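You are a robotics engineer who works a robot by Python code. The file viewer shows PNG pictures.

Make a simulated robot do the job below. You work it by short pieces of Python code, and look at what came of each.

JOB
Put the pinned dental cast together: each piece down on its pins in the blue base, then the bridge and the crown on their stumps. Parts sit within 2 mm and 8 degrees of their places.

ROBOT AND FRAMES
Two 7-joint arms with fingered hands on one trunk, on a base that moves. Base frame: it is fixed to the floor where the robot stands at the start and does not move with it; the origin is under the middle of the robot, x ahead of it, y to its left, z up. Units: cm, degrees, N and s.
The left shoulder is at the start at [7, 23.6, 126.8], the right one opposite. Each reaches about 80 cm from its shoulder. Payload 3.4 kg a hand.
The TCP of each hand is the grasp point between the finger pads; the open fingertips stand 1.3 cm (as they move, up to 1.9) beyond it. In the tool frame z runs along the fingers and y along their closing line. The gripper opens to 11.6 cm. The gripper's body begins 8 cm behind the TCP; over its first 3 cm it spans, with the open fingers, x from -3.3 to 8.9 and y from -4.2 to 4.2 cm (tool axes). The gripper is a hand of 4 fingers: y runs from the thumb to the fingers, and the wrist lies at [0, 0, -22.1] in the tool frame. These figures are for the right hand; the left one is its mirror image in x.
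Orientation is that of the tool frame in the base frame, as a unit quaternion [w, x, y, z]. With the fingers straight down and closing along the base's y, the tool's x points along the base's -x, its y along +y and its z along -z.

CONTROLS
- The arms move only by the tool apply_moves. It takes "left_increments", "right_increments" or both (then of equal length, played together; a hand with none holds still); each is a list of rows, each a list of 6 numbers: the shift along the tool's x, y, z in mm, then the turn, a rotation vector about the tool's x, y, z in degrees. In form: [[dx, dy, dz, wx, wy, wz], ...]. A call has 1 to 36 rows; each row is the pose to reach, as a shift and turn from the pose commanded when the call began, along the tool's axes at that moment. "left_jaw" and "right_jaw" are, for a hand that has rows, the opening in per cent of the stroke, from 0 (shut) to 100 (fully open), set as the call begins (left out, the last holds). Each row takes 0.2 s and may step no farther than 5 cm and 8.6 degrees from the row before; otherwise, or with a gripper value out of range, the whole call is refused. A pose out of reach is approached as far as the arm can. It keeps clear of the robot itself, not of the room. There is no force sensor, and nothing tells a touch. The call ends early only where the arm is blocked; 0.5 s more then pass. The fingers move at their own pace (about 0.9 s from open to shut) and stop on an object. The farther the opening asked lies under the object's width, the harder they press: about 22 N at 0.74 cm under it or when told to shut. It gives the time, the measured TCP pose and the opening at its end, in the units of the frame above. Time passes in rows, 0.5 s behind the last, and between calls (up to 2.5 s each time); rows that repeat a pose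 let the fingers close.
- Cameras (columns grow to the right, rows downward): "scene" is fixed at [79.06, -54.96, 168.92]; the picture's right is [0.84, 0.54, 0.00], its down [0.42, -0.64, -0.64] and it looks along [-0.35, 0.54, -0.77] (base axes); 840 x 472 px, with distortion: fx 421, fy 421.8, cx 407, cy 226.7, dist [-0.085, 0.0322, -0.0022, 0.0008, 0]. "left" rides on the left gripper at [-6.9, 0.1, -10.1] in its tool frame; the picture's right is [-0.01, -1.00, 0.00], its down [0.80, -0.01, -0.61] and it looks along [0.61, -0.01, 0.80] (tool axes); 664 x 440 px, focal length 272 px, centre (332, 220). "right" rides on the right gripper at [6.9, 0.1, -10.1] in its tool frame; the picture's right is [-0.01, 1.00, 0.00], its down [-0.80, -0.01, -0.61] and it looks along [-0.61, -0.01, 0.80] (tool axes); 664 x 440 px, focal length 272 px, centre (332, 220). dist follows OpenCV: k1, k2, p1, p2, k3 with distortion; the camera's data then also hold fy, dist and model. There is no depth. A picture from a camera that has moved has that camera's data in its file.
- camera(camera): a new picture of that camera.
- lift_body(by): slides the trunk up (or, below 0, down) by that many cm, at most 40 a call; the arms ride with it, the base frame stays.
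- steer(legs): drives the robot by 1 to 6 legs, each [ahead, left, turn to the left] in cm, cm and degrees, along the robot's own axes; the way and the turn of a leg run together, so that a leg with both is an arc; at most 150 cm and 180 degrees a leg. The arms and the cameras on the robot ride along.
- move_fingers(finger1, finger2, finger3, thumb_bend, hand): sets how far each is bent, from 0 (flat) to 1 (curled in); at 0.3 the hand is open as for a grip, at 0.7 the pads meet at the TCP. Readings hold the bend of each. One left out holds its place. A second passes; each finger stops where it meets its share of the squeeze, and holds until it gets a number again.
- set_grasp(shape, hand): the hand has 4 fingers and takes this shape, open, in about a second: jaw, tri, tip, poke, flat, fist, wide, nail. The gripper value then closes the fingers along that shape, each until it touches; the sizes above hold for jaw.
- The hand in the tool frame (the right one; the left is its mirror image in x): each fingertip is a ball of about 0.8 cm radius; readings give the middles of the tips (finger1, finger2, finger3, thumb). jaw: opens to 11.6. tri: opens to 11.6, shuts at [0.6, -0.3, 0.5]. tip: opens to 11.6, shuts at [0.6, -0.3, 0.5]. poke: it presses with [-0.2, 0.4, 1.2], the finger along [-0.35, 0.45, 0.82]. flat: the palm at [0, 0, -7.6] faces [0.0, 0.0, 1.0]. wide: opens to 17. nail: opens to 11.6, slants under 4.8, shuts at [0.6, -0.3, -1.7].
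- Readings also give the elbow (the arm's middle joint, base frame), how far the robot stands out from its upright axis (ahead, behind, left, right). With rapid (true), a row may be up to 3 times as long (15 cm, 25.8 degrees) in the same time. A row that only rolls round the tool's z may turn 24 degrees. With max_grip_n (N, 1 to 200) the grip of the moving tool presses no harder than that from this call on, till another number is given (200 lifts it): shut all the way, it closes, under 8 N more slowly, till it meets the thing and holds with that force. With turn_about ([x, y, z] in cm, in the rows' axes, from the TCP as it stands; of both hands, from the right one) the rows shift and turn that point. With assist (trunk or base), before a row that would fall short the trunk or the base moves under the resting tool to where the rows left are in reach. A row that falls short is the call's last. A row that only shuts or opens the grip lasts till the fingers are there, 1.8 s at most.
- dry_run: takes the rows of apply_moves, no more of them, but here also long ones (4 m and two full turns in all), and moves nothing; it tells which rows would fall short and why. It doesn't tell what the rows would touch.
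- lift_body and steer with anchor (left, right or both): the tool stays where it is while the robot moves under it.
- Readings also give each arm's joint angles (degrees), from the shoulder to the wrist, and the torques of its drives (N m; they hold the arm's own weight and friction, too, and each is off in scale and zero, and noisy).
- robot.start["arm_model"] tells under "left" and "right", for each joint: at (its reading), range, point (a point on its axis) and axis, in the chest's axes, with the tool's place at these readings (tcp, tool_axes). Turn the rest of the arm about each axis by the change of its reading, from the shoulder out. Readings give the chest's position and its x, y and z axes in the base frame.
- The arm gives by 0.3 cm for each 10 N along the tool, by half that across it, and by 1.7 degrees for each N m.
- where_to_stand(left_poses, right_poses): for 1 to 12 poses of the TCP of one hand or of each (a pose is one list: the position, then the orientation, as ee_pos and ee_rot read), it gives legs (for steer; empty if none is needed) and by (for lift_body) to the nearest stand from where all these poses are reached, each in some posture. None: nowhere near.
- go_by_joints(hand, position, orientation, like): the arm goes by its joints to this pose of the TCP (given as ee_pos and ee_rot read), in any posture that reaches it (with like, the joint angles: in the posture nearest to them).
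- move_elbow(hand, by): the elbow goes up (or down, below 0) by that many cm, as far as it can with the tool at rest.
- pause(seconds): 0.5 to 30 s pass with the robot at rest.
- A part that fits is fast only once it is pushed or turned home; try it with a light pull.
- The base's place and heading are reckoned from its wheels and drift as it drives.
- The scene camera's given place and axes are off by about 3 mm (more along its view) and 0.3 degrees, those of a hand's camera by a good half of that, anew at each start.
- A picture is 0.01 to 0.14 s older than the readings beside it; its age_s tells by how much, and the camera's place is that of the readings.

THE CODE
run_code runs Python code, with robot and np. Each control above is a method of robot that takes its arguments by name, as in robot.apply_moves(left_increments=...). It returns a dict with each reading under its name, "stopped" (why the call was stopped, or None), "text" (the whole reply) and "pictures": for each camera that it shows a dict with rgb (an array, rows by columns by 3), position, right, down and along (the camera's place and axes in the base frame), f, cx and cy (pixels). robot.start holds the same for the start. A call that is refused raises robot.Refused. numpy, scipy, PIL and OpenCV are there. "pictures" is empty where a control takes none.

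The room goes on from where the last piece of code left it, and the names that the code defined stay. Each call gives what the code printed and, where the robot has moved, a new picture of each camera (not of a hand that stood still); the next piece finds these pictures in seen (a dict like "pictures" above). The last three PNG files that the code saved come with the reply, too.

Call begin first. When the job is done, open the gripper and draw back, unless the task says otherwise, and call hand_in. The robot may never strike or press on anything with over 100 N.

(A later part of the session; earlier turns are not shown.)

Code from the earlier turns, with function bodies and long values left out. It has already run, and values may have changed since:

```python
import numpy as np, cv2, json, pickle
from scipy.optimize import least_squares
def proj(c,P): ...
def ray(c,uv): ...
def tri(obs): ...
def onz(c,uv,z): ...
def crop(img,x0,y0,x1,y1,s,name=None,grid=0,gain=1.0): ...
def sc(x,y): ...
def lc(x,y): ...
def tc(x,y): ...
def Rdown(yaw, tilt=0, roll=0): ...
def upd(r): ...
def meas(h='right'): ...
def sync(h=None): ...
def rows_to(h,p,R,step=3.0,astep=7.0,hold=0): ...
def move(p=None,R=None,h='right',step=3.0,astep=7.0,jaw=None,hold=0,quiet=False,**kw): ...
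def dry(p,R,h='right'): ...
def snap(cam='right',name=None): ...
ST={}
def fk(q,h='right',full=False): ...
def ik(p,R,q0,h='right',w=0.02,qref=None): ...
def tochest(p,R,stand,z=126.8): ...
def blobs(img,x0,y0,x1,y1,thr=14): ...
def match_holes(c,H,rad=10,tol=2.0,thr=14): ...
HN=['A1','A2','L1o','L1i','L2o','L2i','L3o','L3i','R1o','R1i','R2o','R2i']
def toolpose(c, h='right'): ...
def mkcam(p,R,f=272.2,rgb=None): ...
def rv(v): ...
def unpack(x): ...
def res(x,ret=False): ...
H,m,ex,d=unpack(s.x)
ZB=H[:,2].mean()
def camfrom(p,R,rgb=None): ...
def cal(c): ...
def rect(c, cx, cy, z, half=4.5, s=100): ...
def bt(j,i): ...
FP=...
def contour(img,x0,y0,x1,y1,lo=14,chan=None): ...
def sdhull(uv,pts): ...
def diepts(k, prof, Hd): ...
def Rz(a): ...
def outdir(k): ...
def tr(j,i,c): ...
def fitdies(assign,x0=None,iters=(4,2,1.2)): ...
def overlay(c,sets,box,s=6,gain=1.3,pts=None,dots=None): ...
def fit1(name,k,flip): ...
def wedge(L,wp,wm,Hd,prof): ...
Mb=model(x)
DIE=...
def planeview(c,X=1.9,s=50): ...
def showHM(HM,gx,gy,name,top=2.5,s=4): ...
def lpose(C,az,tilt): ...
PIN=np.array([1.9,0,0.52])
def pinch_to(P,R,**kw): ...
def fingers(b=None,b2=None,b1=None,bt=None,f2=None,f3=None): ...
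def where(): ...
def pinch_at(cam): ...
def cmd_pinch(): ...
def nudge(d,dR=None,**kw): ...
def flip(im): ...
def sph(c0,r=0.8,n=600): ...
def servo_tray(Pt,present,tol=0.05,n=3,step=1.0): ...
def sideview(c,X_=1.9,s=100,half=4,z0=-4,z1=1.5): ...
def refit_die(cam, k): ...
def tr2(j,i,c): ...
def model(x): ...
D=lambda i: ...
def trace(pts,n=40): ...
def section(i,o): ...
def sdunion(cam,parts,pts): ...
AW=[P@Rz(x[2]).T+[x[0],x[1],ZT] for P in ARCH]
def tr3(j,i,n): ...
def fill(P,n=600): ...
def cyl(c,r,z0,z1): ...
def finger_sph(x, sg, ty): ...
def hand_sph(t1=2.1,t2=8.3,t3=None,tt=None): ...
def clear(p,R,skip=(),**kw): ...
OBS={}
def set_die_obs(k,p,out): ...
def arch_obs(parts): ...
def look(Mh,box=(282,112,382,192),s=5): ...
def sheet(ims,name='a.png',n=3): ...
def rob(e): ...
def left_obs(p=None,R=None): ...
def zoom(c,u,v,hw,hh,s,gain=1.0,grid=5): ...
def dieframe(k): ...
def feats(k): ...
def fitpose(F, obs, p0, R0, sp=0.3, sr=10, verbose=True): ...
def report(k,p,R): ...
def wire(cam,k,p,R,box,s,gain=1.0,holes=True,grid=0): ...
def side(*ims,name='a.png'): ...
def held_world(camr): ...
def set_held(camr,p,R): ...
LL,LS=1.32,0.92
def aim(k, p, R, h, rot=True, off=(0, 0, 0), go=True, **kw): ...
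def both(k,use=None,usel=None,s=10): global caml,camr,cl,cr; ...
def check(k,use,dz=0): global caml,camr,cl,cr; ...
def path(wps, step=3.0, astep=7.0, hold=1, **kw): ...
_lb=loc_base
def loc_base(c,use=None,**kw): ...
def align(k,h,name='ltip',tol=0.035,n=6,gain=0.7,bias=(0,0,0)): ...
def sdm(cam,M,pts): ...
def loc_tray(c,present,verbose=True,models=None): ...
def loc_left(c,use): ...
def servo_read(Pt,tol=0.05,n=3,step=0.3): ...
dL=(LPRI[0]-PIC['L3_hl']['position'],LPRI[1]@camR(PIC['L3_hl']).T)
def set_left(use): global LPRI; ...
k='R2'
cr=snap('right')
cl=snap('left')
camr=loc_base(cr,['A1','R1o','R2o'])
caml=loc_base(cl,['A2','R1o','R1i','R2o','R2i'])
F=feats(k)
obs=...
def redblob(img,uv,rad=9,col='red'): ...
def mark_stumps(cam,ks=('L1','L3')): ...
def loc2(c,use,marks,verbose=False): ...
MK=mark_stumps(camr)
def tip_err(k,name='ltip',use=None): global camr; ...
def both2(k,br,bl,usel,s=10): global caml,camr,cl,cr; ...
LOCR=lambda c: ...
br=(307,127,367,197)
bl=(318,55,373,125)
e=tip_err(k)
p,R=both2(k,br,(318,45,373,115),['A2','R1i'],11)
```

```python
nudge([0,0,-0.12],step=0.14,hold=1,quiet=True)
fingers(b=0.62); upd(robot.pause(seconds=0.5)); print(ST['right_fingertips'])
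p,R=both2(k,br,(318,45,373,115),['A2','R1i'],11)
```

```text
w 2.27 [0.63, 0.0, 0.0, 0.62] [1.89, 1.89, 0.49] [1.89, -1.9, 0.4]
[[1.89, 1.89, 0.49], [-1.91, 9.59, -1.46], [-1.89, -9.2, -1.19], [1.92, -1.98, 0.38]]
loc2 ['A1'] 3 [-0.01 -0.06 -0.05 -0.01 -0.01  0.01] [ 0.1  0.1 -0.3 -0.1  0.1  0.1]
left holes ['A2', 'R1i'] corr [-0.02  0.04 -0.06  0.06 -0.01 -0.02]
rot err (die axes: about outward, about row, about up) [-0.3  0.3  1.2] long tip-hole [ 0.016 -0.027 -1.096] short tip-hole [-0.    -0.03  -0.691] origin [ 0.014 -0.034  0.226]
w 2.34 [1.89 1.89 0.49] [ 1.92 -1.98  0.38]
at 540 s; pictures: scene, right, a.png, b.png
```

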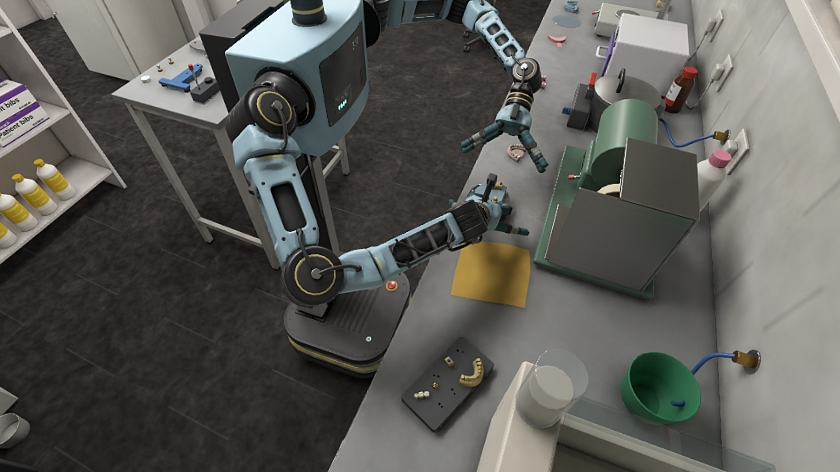

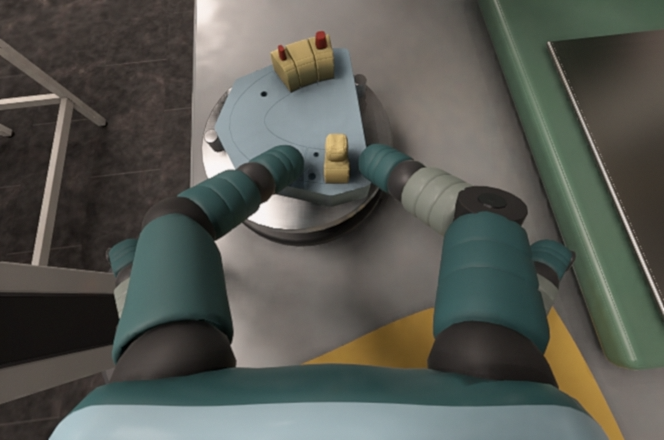

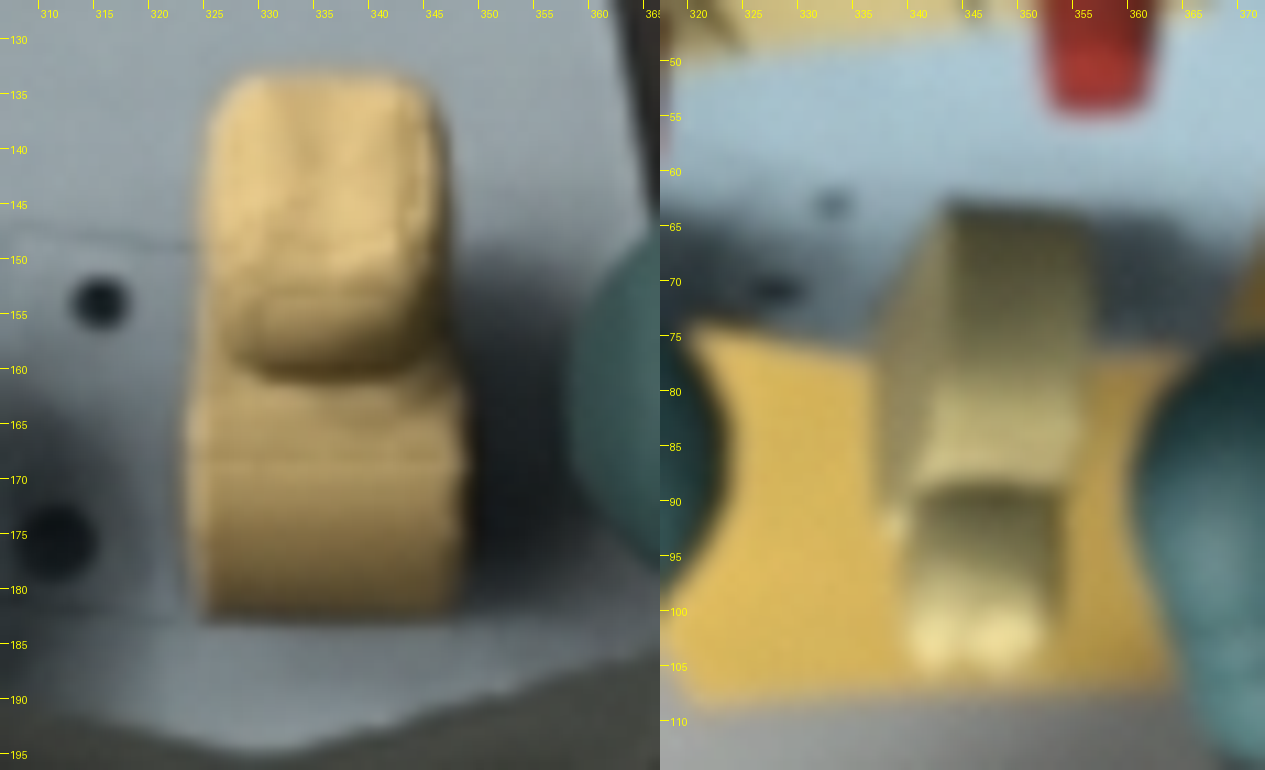

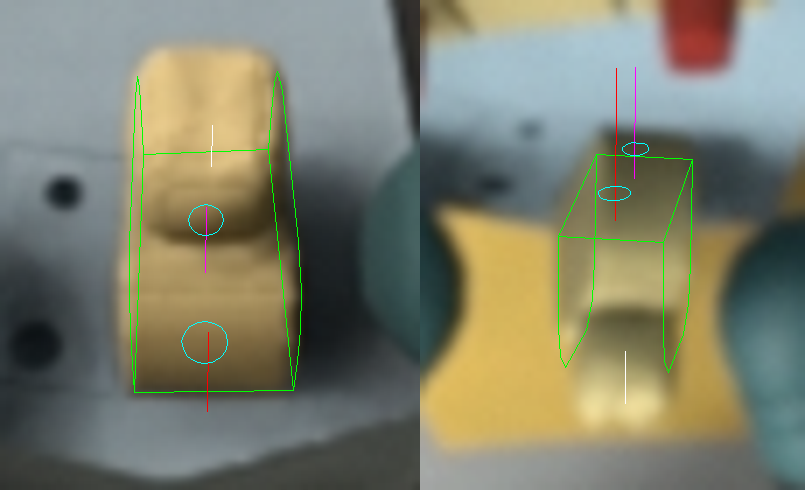

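```python
set_die_obs('R2',dieframe('R2')[0],outdir('R2'))
nudge([0,0,3.2],step=0.8,quiet=True)
path([([60,4,102],Rdown(-80,45)),([62,-4,103],Rdown(-45,15)),([64,-10,103],Rdown(0,-10))],hold=1)
move(max_grip_n=200,quiet=True); upd(robot.set_grasp(shape='jaw',hand='right')); move(jaw=18,hold=8); print(ST['right_fingertips'])
k='R1'; TL=-22; Rg=Rdown(DIE[k]['out']+90,TL); Pg=DIE[k]['p']+[0,0,1.07]; PRES=['R1','arch']
print(clear(Pg-Rg@PIN,Rg,t1=1.85,t2=1.85),clear(Pg-Rg@PIN,Rg,t1=1.3,t2=.6))
path([(Pg+[0,0,6],Rg),(Pg+[0,0,2.5],Rg)],hold=2)
cam=servo_tray(Pg+[0,0,1.2],PRES,tol=0.06,n=2)
overlay(cam,[Mb['R1']]+AW,(222,60,412,210),5,dots=[Pg]).save('a.png')
```

```text
t 546.3 err [-0.04 -0.06 -0.07] w 2.35 [72.7, 58.2, -71.2, 113.2, 73.9, -93.0, -24.1]
right t 550.8 at [ 65.74 -10.07 103.77] err [-0.04 -0.07 -0.07] rot err [0.   0.02 0.  ] w 1.99
[[1.88, 1.85, 0.46], [-1.97, 1.91, 0.44], [-1.89, -1.85, 0.46], [1.93, -1.81, 0.54]]
{'R1': 0.25, 'arch': 0.21, 'tray': -0.01, 'table': 1.9} {'R1': -0.27, 'arch': 0.55, 'tray': 0.02, 'table': 1.9}
t 554.4 err [ 0.09 -0.06  0.15] w 1.99 [57.3, 81.4, -69.5, 97.9, 98.7, -61.8, -132.7]
 err [-0.098  0.016 -1.399]
 err [-0.028 -0.021  0.063]
 final err [-0.001 -0.017  0.07 ]
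at 556 s; pictures: scene, right, a.png
```

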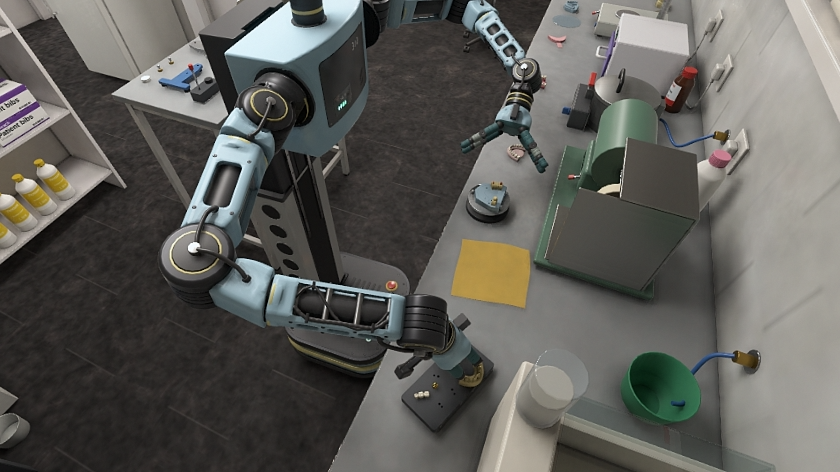

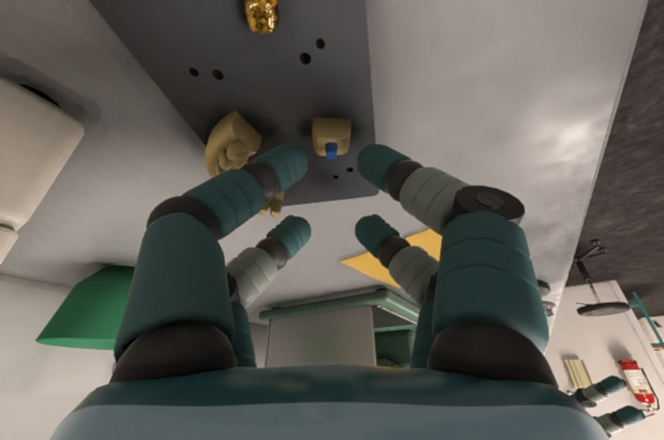

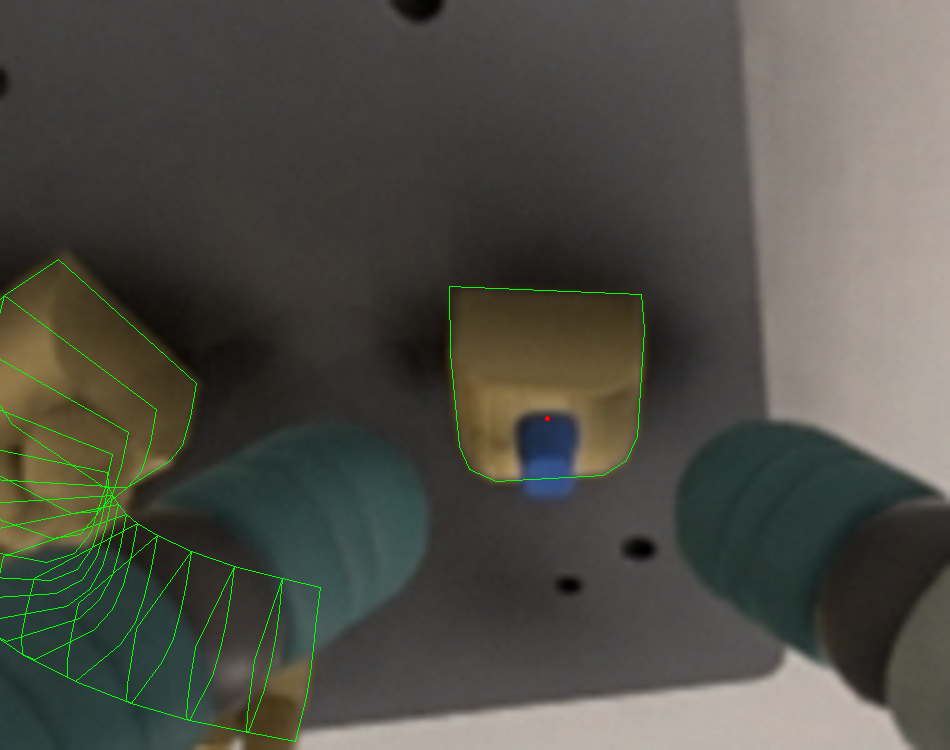

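```python
cam=servo_tray(Pg+[0,0,0.3],PRES,tol=0.06,n=2,step=0.3)
cam=servo_tray(Pg+[0,0,0.02],PRES,tol=0.04,n=4,step=0.2)
print(cmd_pinch()-Pg,ST['right_fingertips'])
Mh=(Mb[k]-cam['tp'])@cam['tR']; ims=[look(Mh)]
HELD=dict(k=k,p=(DIE[k]['p']-cam['tp'])@cam['tR'],R=cam['tR'].T@Rz(DIE[k]['out']))
move(jaw=5,hold=6,max_grip_n=8); ims.append(look(Mh))
nudge([0,0,0.7],step=0.24,hold=0); ims.append(look(Mh))
sheet(ims)
```

```text
err [-0.003 -0.018 -0.83 ]
 err [ 0.093  0.011 -0.099]
 final err [-0.    -0.106  0.077]
 err [ 0.004 -0.102 -0.205]
 err [-0.019  0.009 -0.043]
 err [ 0.001 -0.013  0.063]
 err [ 0.006 -0.005  0.056]
 final err [ 0.025 -0.006  0.036]
[-0.044 -0.123  0.106] [[1.88, 1.85, 0.46], [-1.97, 1.91, 0.44], [-1.89, -1.85, 0.46], [1.93, -1.81, 0.54]]
t 560.8 w 1.99 [1.88 1.85 0.46] [ 1.93 -1.81  0.54] 1.91 -1.85
right t 562.8 at [ 68.86 -23.89  94.22] err [-0.14  0.03 -0.13] rot err [ 0.04 -0.   -0.03] w 1.17
t 562.8 w 1.17 [1.85 1.35 0.48] [ 1.87 -1.29  0.43] 0.6 -0.64
right t 563.8 at [ 69.   -23.98  94.95] err [-0.   -0.06 -0.1 ] rot err [-0.03  0.09 -0.01] w 1.17
t 563.8 w 1.17 [1.85 1.35 0.48] [ 1.87 -1.29  0.43] 0.6 -0.64
at 564 s; pictures: scene, right, a.png
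```

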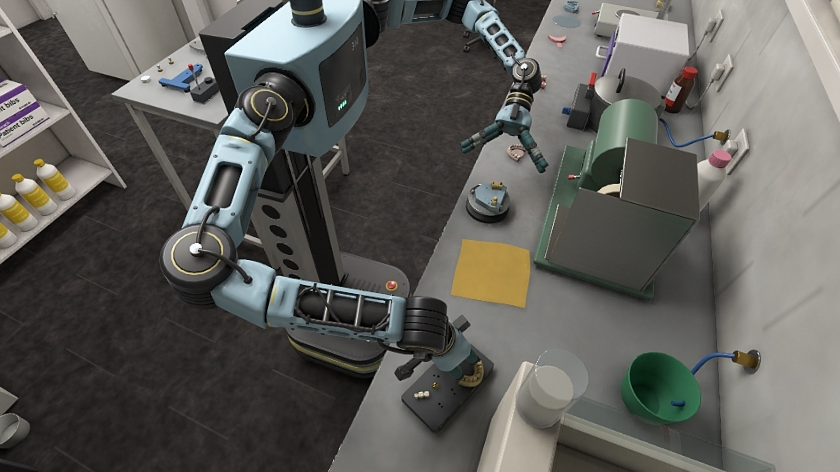

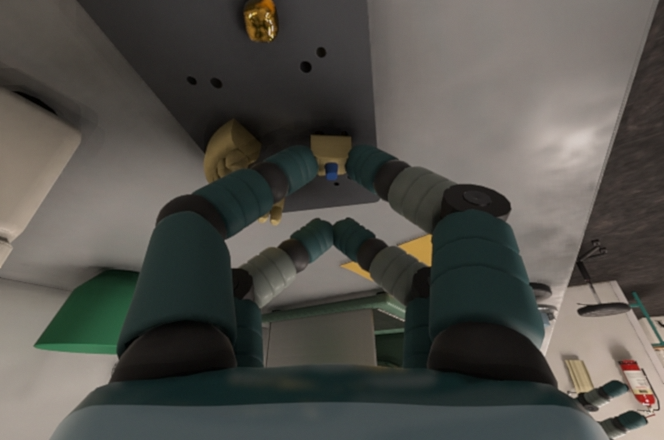

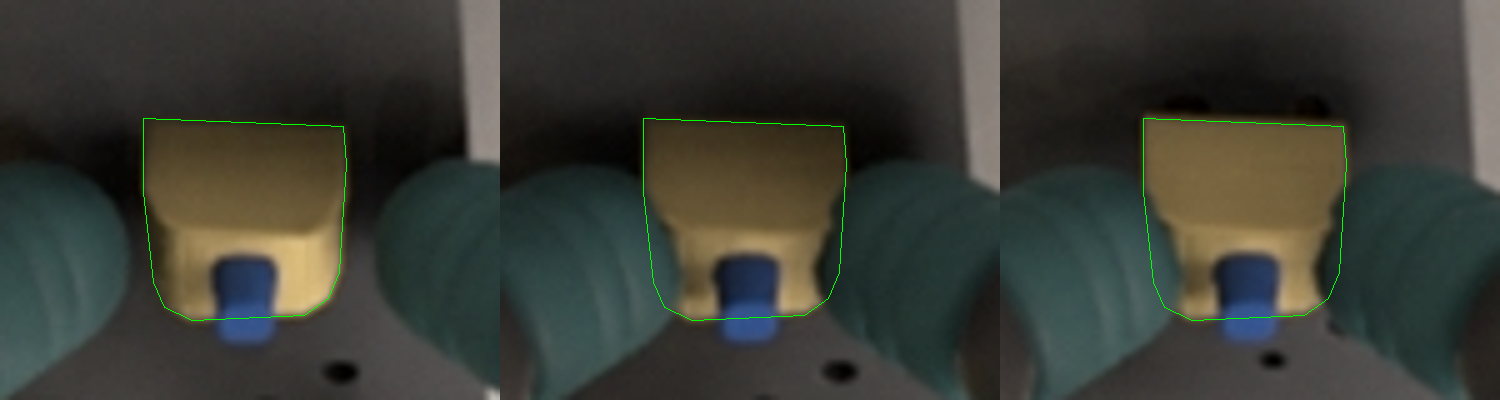

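```python
PRES=['arch']; OBS.pop('R1')
Rp=Rdown(outdir(k)+90,TL); Pp=np.r_[np.mean(FP[k],0),ZB+1.05]
for d_ in ([0,0,2],[0,0,0]): print(clear(Pp+d_-Rp@PIN,Rp,t1=1.35,t2=.7),clear(Pp+d_-Rp@PIN,Rp,t1=1.9,t2=1.9))
nudge([0,0,1.0],step=0.34,quiet=True)
path([(Pg+[0,0,4.9],Rg),([63,-8,98],Rdown(30,TL)),([57.5,6,99.7],Rp),(Pp+[-.5,-1,3.0],Rp),(Pp+[-.3,-.05,2.0],Rp)],hold=2)
LOCR=lambda c: _lb(c,['A1','A2','R1o','R1i'])
br=(302,105,362,180); bl=(305,55,360,130)
p,R=both2(k,br,bl,['A2','R1o','R1i'],11)
```

```text
{'base': 1.95, 'left': -0.69, 'R2': 0.66} {'base': 1.95, 'left': -0.69, 'L1': 2.45, 'R2': 1.02}
{'stand': 1.52, 'base': 0.02, 'left': -0.46, 'L3': 1.89, 'L2': 1.62, 'L1': 1.42, 'R2': -0.02} {'stand': 1.52, 'base': -0.01, 'left': -0.46, 'L3': 1.54, 'L2': 1.32, 'L1': 1.19, 'R2': 0.43}
t 570.1 err [ 0.06 -0.12 -0.08] w 1.08 [68.6, 12.0, -80.3, 98.8, 47.7, -101.8, 8.2]
right holes ['A2', 'R1o', 'R1i'] rms 0.18 corr [ 0.06 -0.05  0.03 -0.09 -0.09  0.1 ]
left: no holes
rot err (die axes: about outward, about row, about up) [ 0.1 -0.2  0.1] long tip-hole [-0.2   -0.193  0.643] short tip-hole [-0.202 -0.191  1.038] origin [-0.202 -0.187  1.96 ]
w 1.08 [1.86 1.25 0.4 ] [ 1.87 -1.29  0.43]
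at 570 s; pictures: scene, right, a.png, b.png
```

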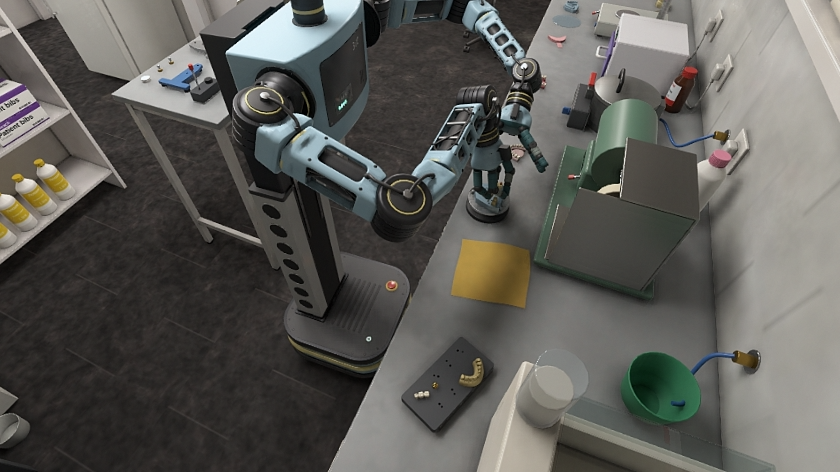

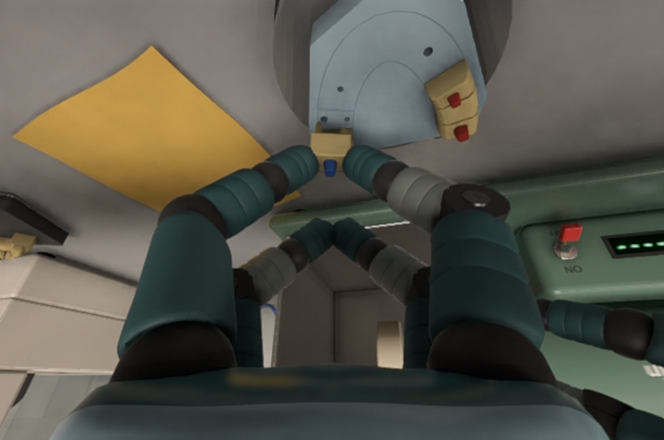

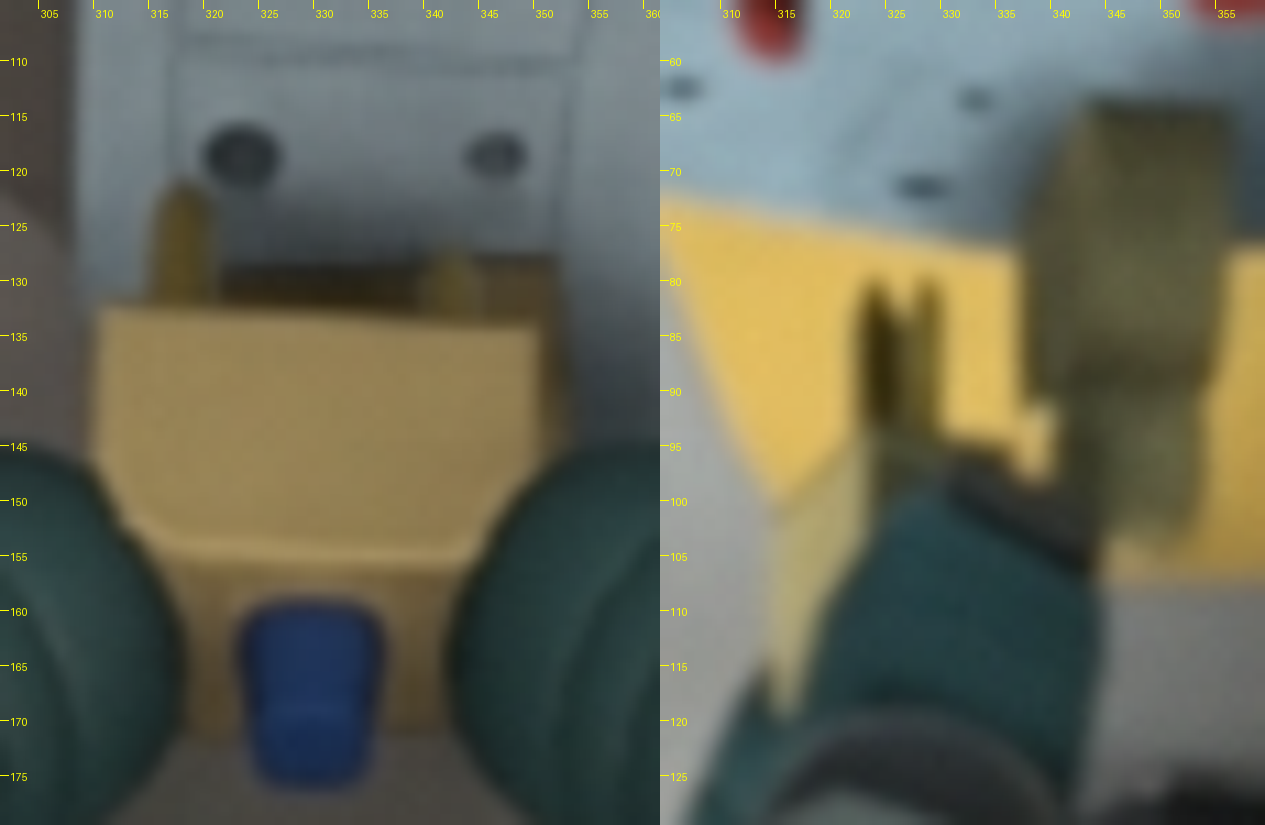

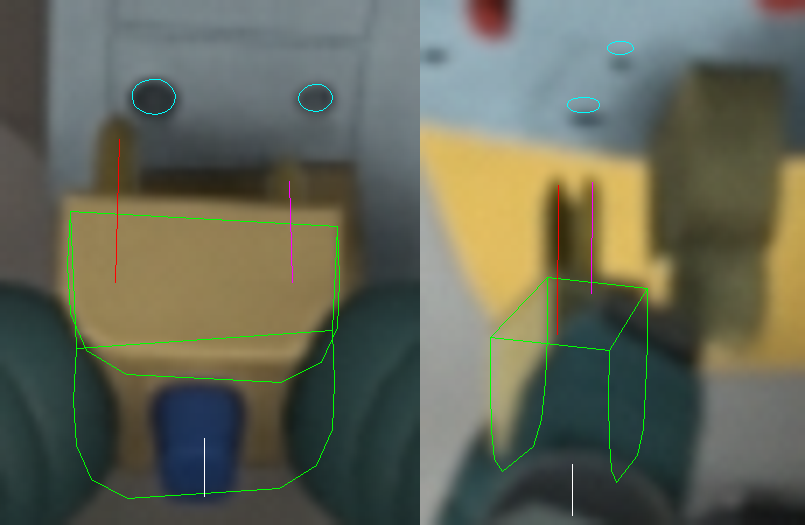

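```python
print(ST['left_fingertips'],ST['left_bend'])
p_,R_=lpose((54.0,34.5,103.5),-79,60); r=move(p_,R_,'left',hold=2,step=1.5); left_obs(); print(ST['left_fingertips'])
print(clear(*meas(),t1=1.35,t2=.7),clear(Pp-Rp@PIN,Rp,t1=1.9,t2=1.9))
dL=(dL[0]+[-.09,-.18,-.01],rv([-.05,.2,-.08])@dL[1])
caml=set_left(['A2','R1o','R1i'])
LOCR=lambda c: _lb(c,['A1','A2','R1o','R1i'])
_mh=match_holes
def match_holes(c,H_,rad=10,tol=2.0,thr=14): return _mh(c,H_,rad,max(tol,1.7) if thr>10 else tol,thr)
bl=(305,62,360,137)
p,R=both2(k,br,bl,['A2','R1o','R1i'],11)
```

```text
[[-1.9, 9.38, -1.15], [1.92, 9.37, -1.27], [1.9, -9.33, -1.23], [-1.9, -9.14, -1.1]] [0.0, 0.0, 0.0, 0.0]
left t 571.6 at [ 56.68  22.65 104.33] err [ 0.25  0.1  -0.1 ] rot err [0.28 0.01 0.16] w 17.06
[[-1.9, 9.38, -1.15], [1.92, 9.37, -1.27], [1.9, -9.33, -1.23], [-1.9, -9.14, -1.1]]
{'base': 1.85, 'R2': 0.61} {'stand': 1.52, 'base': -0.01, 'L3': 1.54, 'L2': 1.32, 'L1': 1.19, 'R2': 0.43}
left holes ['A2', 'R1o', 'R1i'] rms 0.07 corr [ 0.16 -0.07  0.09  0.19  0.32 -0.18]
right holes ['A1', 'A2', 'R1o', 'R1i'] rms 0.18 corr [ 0.15 -0.07 -0.08  0.06 -0.02 -0.03]
left holes ['A2', 'R1o', 'R1i'] corr [ 0.   -0.    0.    0.01  0.01 -0.01]
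rot err (die axes: about outward, about row, about up) [ 0.  -0.1 -0. ] long tip-hole [-0.128 -0.179  0.533] short tip-hole [-0.128 -0.179  0.931] origin [-0.128 -0.177  1.852]
w 1.08 [1.86 1.25 0.4 ] [ 1.87 -1.29  0.43]
at 572 s; pictures: scene, left, a.png, b.png
```

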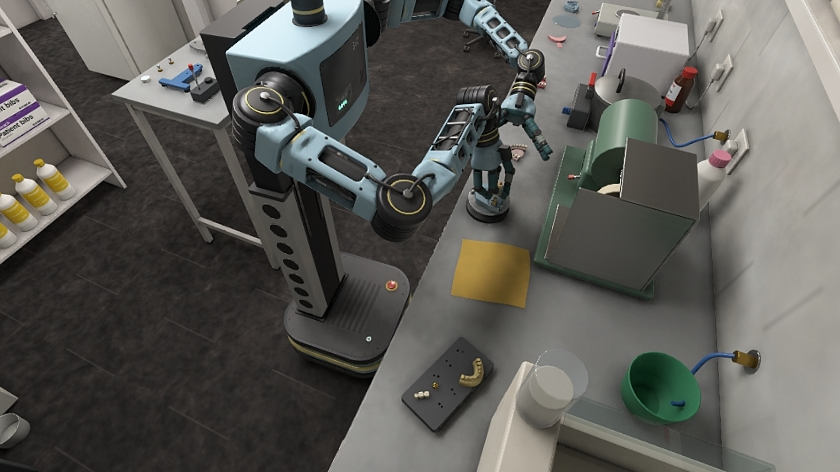

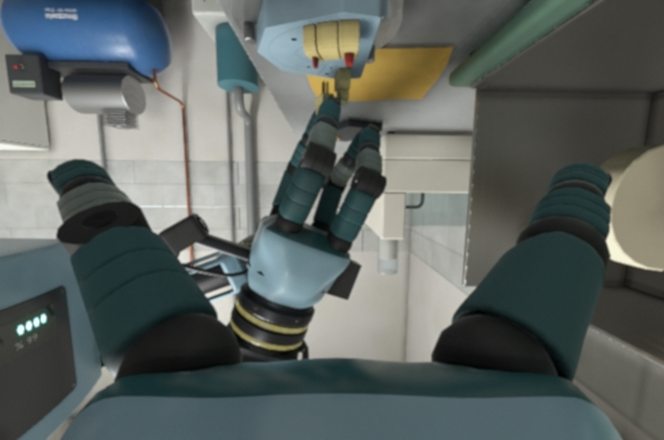

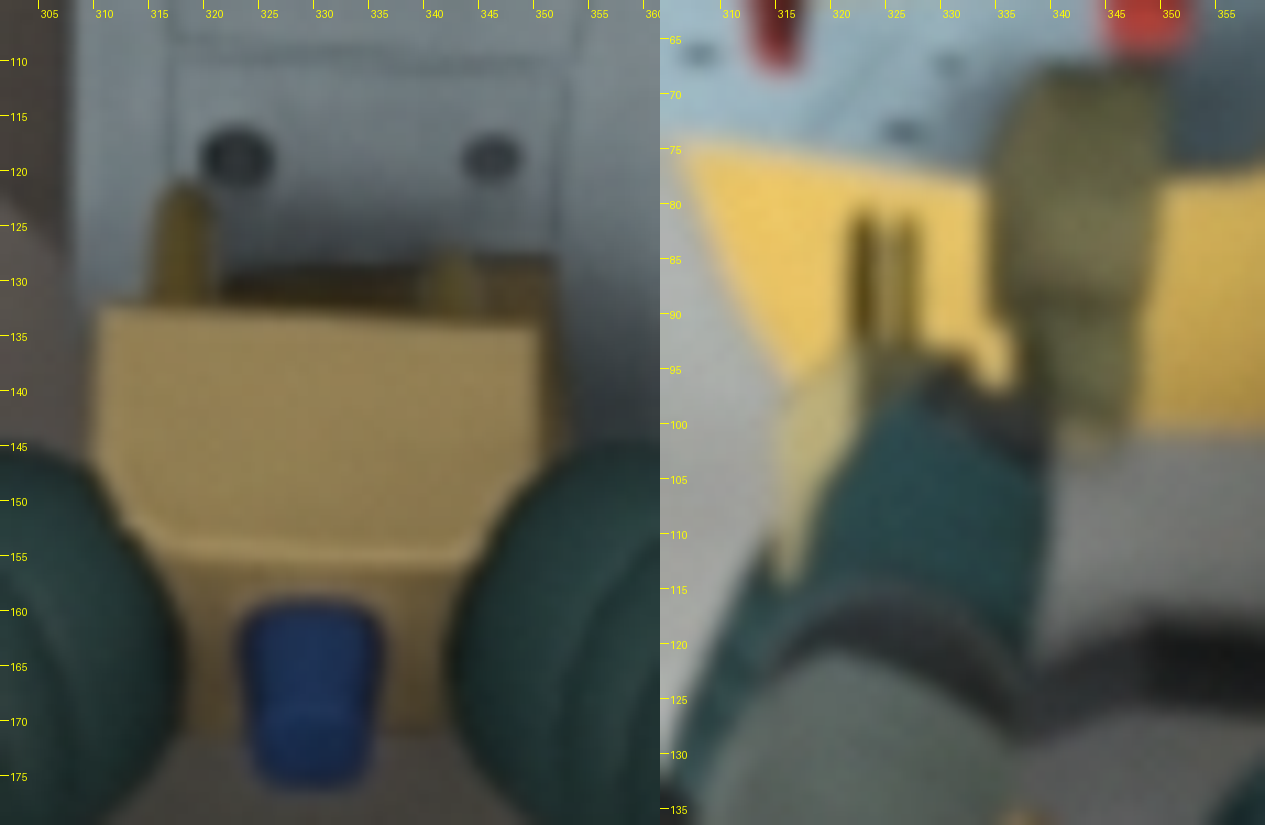

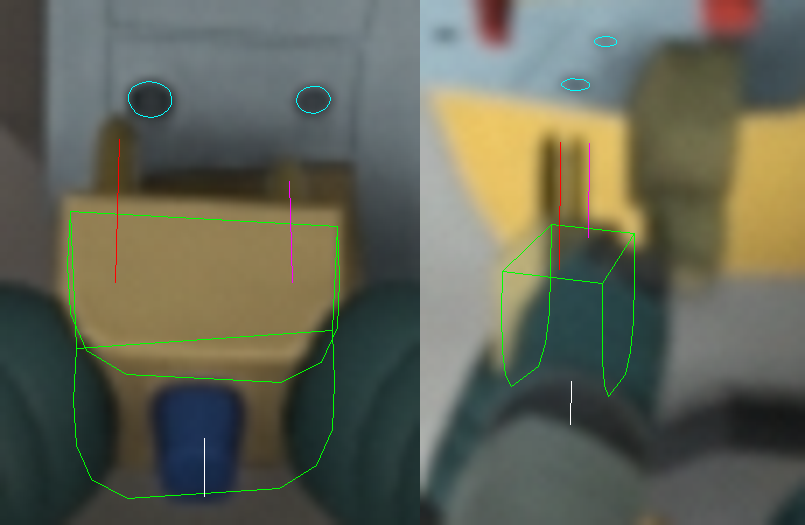

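```python
F=feats(k)
obs=[(camr,'ltip',318.2,121.1,.4),(camr,'stip',342.5,127,.5),(camr,'of',310.7,132.2,.6),(camr,'if',None,134.1,.5),(camr,'top',329.7,172.8,.6),
     (caml,'ltip',323.2,80.4,.4),(caml,'stip',327,80.8,.4),(caml,F['ltip']+[0,0,.8],323,None,.3),(caml,F['stip']+[0,0,.7],326.8,None,.3)]
p,R=fitpose(F,obs,p,R,sr=2); report(k,p,R); set_held(camr,p,R)
aim(k,p,R,LL+0.2,rot=False,step=0.25,hold=1,off=(-0.08,0,0))
MK=None
p,R=both2(k,br,(305,55,360,130),['A2','R1o','R1i'],11)
```

```text
res px [[0.0, 0.1], [-0.0, 0.2], [-0.0, -0.3], [0.0, -0.3], [-0.0, 0.1], [-0.2, 0.1], [-0.1, 0.0], [0.1, 0.0], [0.2, 0.0]] sd [0.01 0.01 0.02 0.48 0.64 0.81]
rot err (die axes: about outward, about row, about up) [-1.1  0.4  0.7] long tip-hole [-0.247 -0.183  0.449] short tip-hole [-0.254 -0.185  0.857] origin [-0.23  -0.193  1.773]
shift [ 0.167  0.183 -0.249] turn [0. 0. 0.]
right holes ['A2', 'R1o', 'R1i'] rms 0.16 corr [ 0.12 -0.08 -0.07  0.05 -0.07 -0.09]
left holes ['A2', 'R1o', 'R1i'] corr [-0.02  0.01 -0.   -0.   -0.01 -0.01]
rot err (die axes: about outward, about row, about up) [-1.1  0.3  0.6] long tip-hole [-0.106  0.006  0.202] short tip-hole [-0.111  0.004  0.608] origin [-0.088 -0.004  1.525]
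w 1.08 [1.86 1.25 0.4 ] [ 1.87 -1.29  0.43]
at 572 s; pictures: scene, a.png, b.png
```

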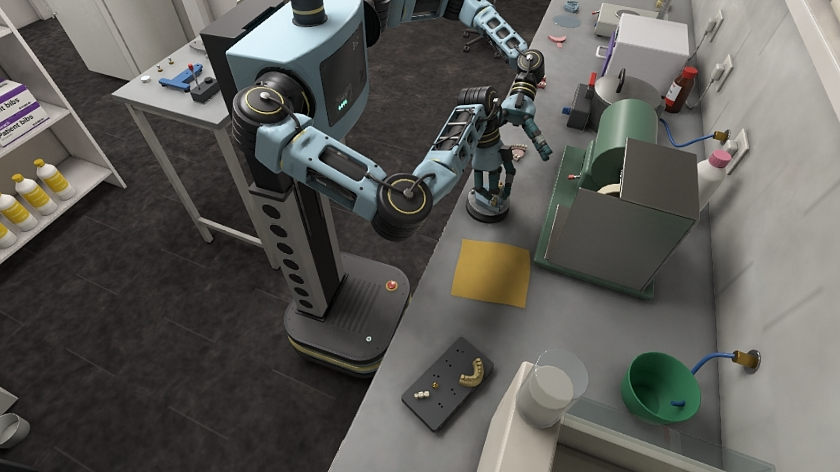

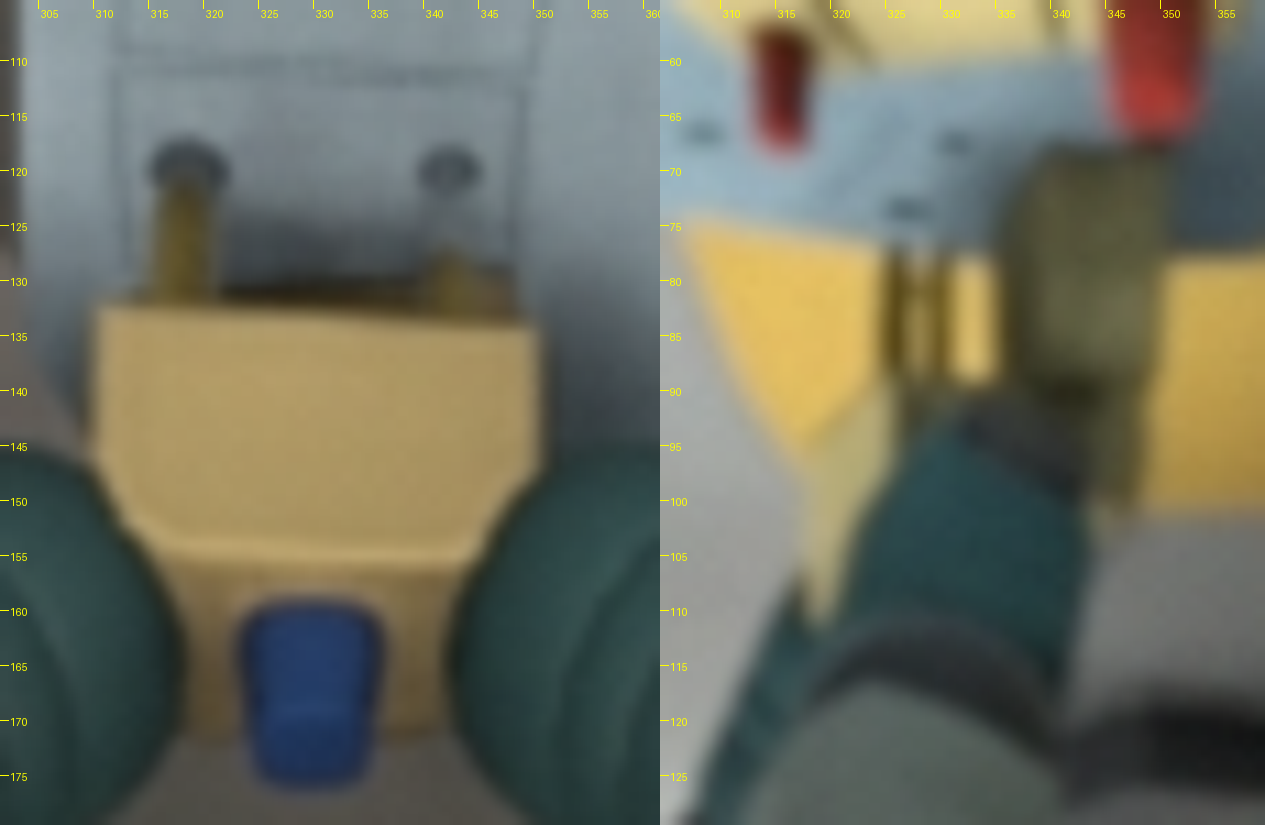

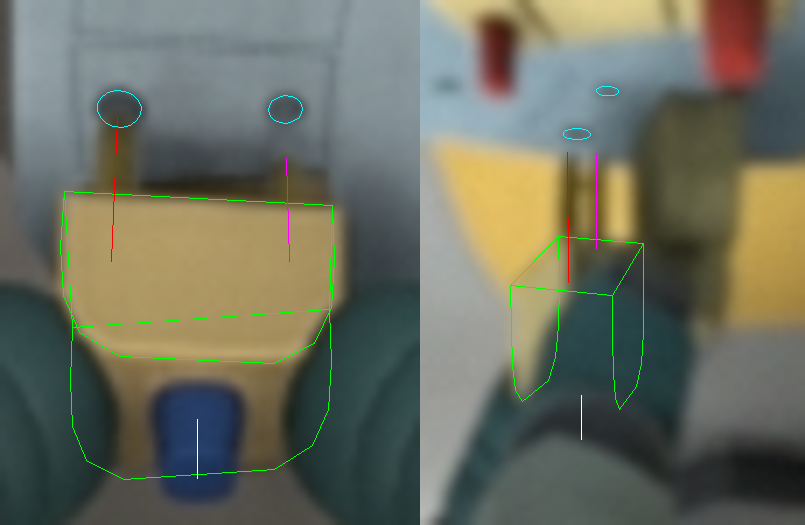

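```python
def loc3(c,use,marks={},verbose=True):
    p0,R0=toolpose(c); mk=lambda x: camfrom(p0+x[:3],rv(x[3:])@R0,c['rgb']); idx=np.array([HN.index(u) for u in use]); x=np.zeros(6)
    for rad,tol in((7,3.0),(2.5,1.5)):
        ob=_mh(mk(x),H[idx],rad=rad,tol=tol,thr=10); P=[H[idx[i]] for i in ob]; U=[ob[i] for i in ob]; W=[.1]*len(P)
        for s_,Q in marks.items():
            uv=redblob(c['rgb'],proj(mk(x),Q)[0],12); uv=None if uv is None else redblob(c['rgb'],uv,12)
            if uv is not None: P.append(Q);U.append(uv);W.append(.2)
        s=least_squares(lambda x:np.r_[rob(((proj(mk(x),np.array(P))-np.array(U))/np.array(W)[:,None]).ravel()),x[:3]/.07,x[3:]/.1],x); x=s.x
    if verbose: print('loc3',[use[i] for i in ob],len(P),x.round(2),np.abs(s.fun[:-6]).max().round(1))
    return mk(x)
def mark_stumps(cam,ks=('L1','L3')):
    out={}
    for s_ in ks:
        P=dieframe(s_)[0]+[0,0,1.55]; uv=redblob(cam['rgb'],proj(cam,P)[0],12); uv=redblob(cam['rgb'],uv,12); out[s_]=onz(cam,uv,P[2]); print(s_,out[s_]-P)
    return out
camr=loc3(cr,['A1','A2','R1i']); MK=mark_stumps(camr); p,R=held_world(camr); report(k,p,R)
LOCR=lambda c: loc3(c,['A1','A2'],MK)
ok=align(k,0.12,tol=0.04,gain=0.6,bias=(-0.015,0,0))
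if ok: nudge([0,0,-0.40],step=0.14,hold=1,quiet=True)
p,R=both2(k,br,(305,50,360,125),['A2'],11)
```

```text
loc3 ['A1', 'A2', 'R1i'] 3 [ 0.15 -0.09 -0.09  0.04 -0.02 -0.13] 2.6
L1 [-0.007 -0.014  0.   ]
L3 [-0.03  -0.022  0.   ]
rot err (die axes: about outward, about row, about up) [-1.1  0.3  0.6] long tip-hole [-0.083 -0.001  0.192] short tip-hole [-0.087 -0.002  0.598] origin [-0.063 -0.01   1.515]
loc3 ['A1', 'A2'] 4 [ 0.15 -0.09 -0.09  0.06 -0.01 -0.12] 2.3
 e [-0.065  0.001  0.065]
loc3 ['A1', 'A2'] 4 [ 0.15 -0.08 -0.1   0.06 -0.01 -0.12] 2.3
 e [-0.09   0.033  0.046]
loc3 ['A1', 'A2'] 4 [ 0.15 -0.08 -0.09  0.07 -0.   -0.13] 2.3
 e [-0.091  0.033  0.052]
loc3 ['A1', 'A2'] 4 [ 0.14 -0.09 -0.05  0.05 -0.01 -0.1 ] 2.5
 e [-0.033  0.023 -0.001]
loc3 ['A1', 'A2'] 4 [ 0.19 -0.04 -0.11  0.06 -0.03 -0.08] 2.3
left holes ['A2'] corr [-0.02 -0.   -0.    0.    0.01 -0.02]
rot err (die axes: about outward, about row, about up) [-1.1  0.4  0.6] long tip-hole [ 0.005  0.017 -0.246] short tip-hole [0.001 0.015 0.161] origin [0.024 0.007 1.077]
w 1.08 [1.86 1.25 0.4 ] [ 1.87 -1.29  0.43]
at 575 s; pictures: scene, right, a.png, b.png
```

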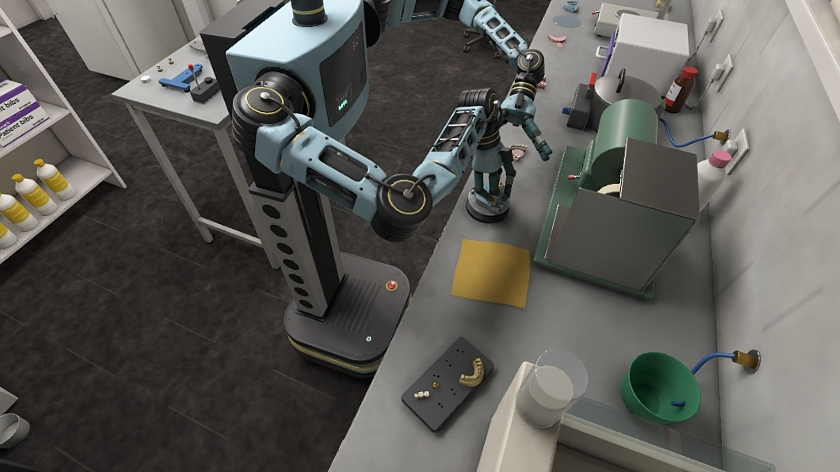

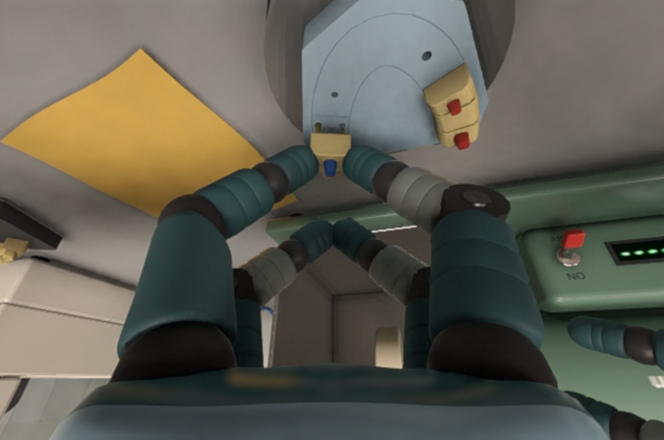

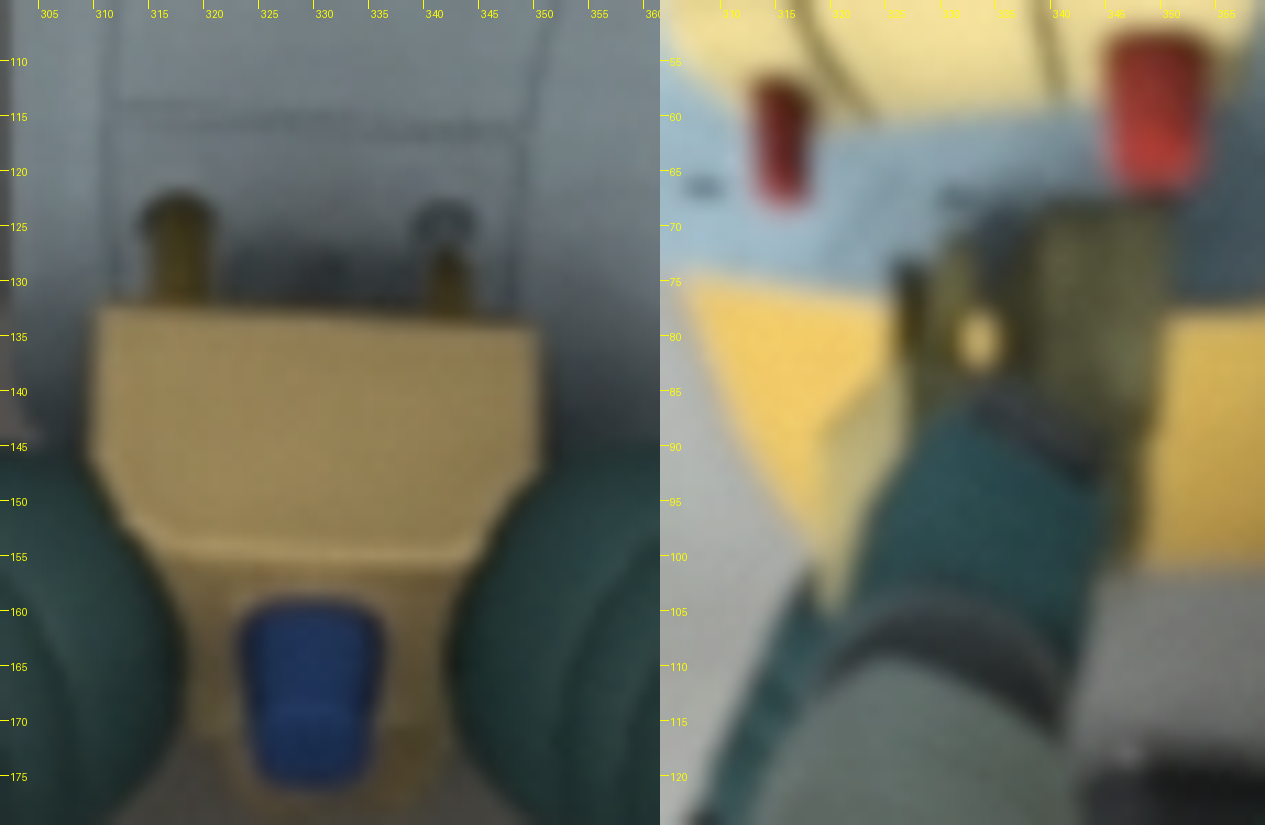

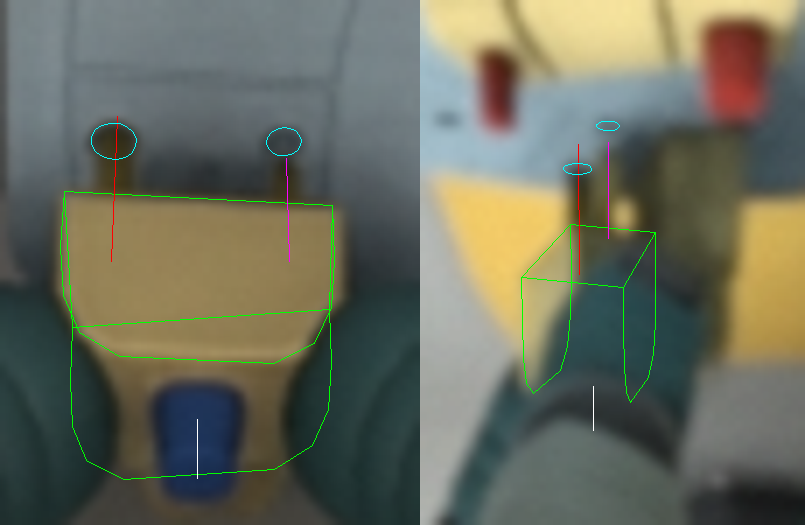

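```python
nudge([-0.015,-0.01,-0.55],step=0.14,hold=1,quiet=True)
p,R=both2(k,br,(305,50,360,125),['A2'],11)
```

```text
loc3 ['A1', 'A2'] 4 [ 0.1   0.   -0.1   0.07 -0.02 -0.07] 2.7
left holes ['A2'] corr [-0.02 -0.   -0.   -0.    0.01 -0.02]
rot err (die axes: about outward, about row, about up) [-1.1  0.4  0.7] long tip-hole [-0.046  0.058 -0.816] short tip-hole [-0.052  0.056 -0.409] origin [-0.028  0.048  0.507]
w 1.08 [1.86 1.25 0.4 ] [ 1.87 -1.29  0.43]
at 576 s; pictures: scene, right, a.png, b.png
```

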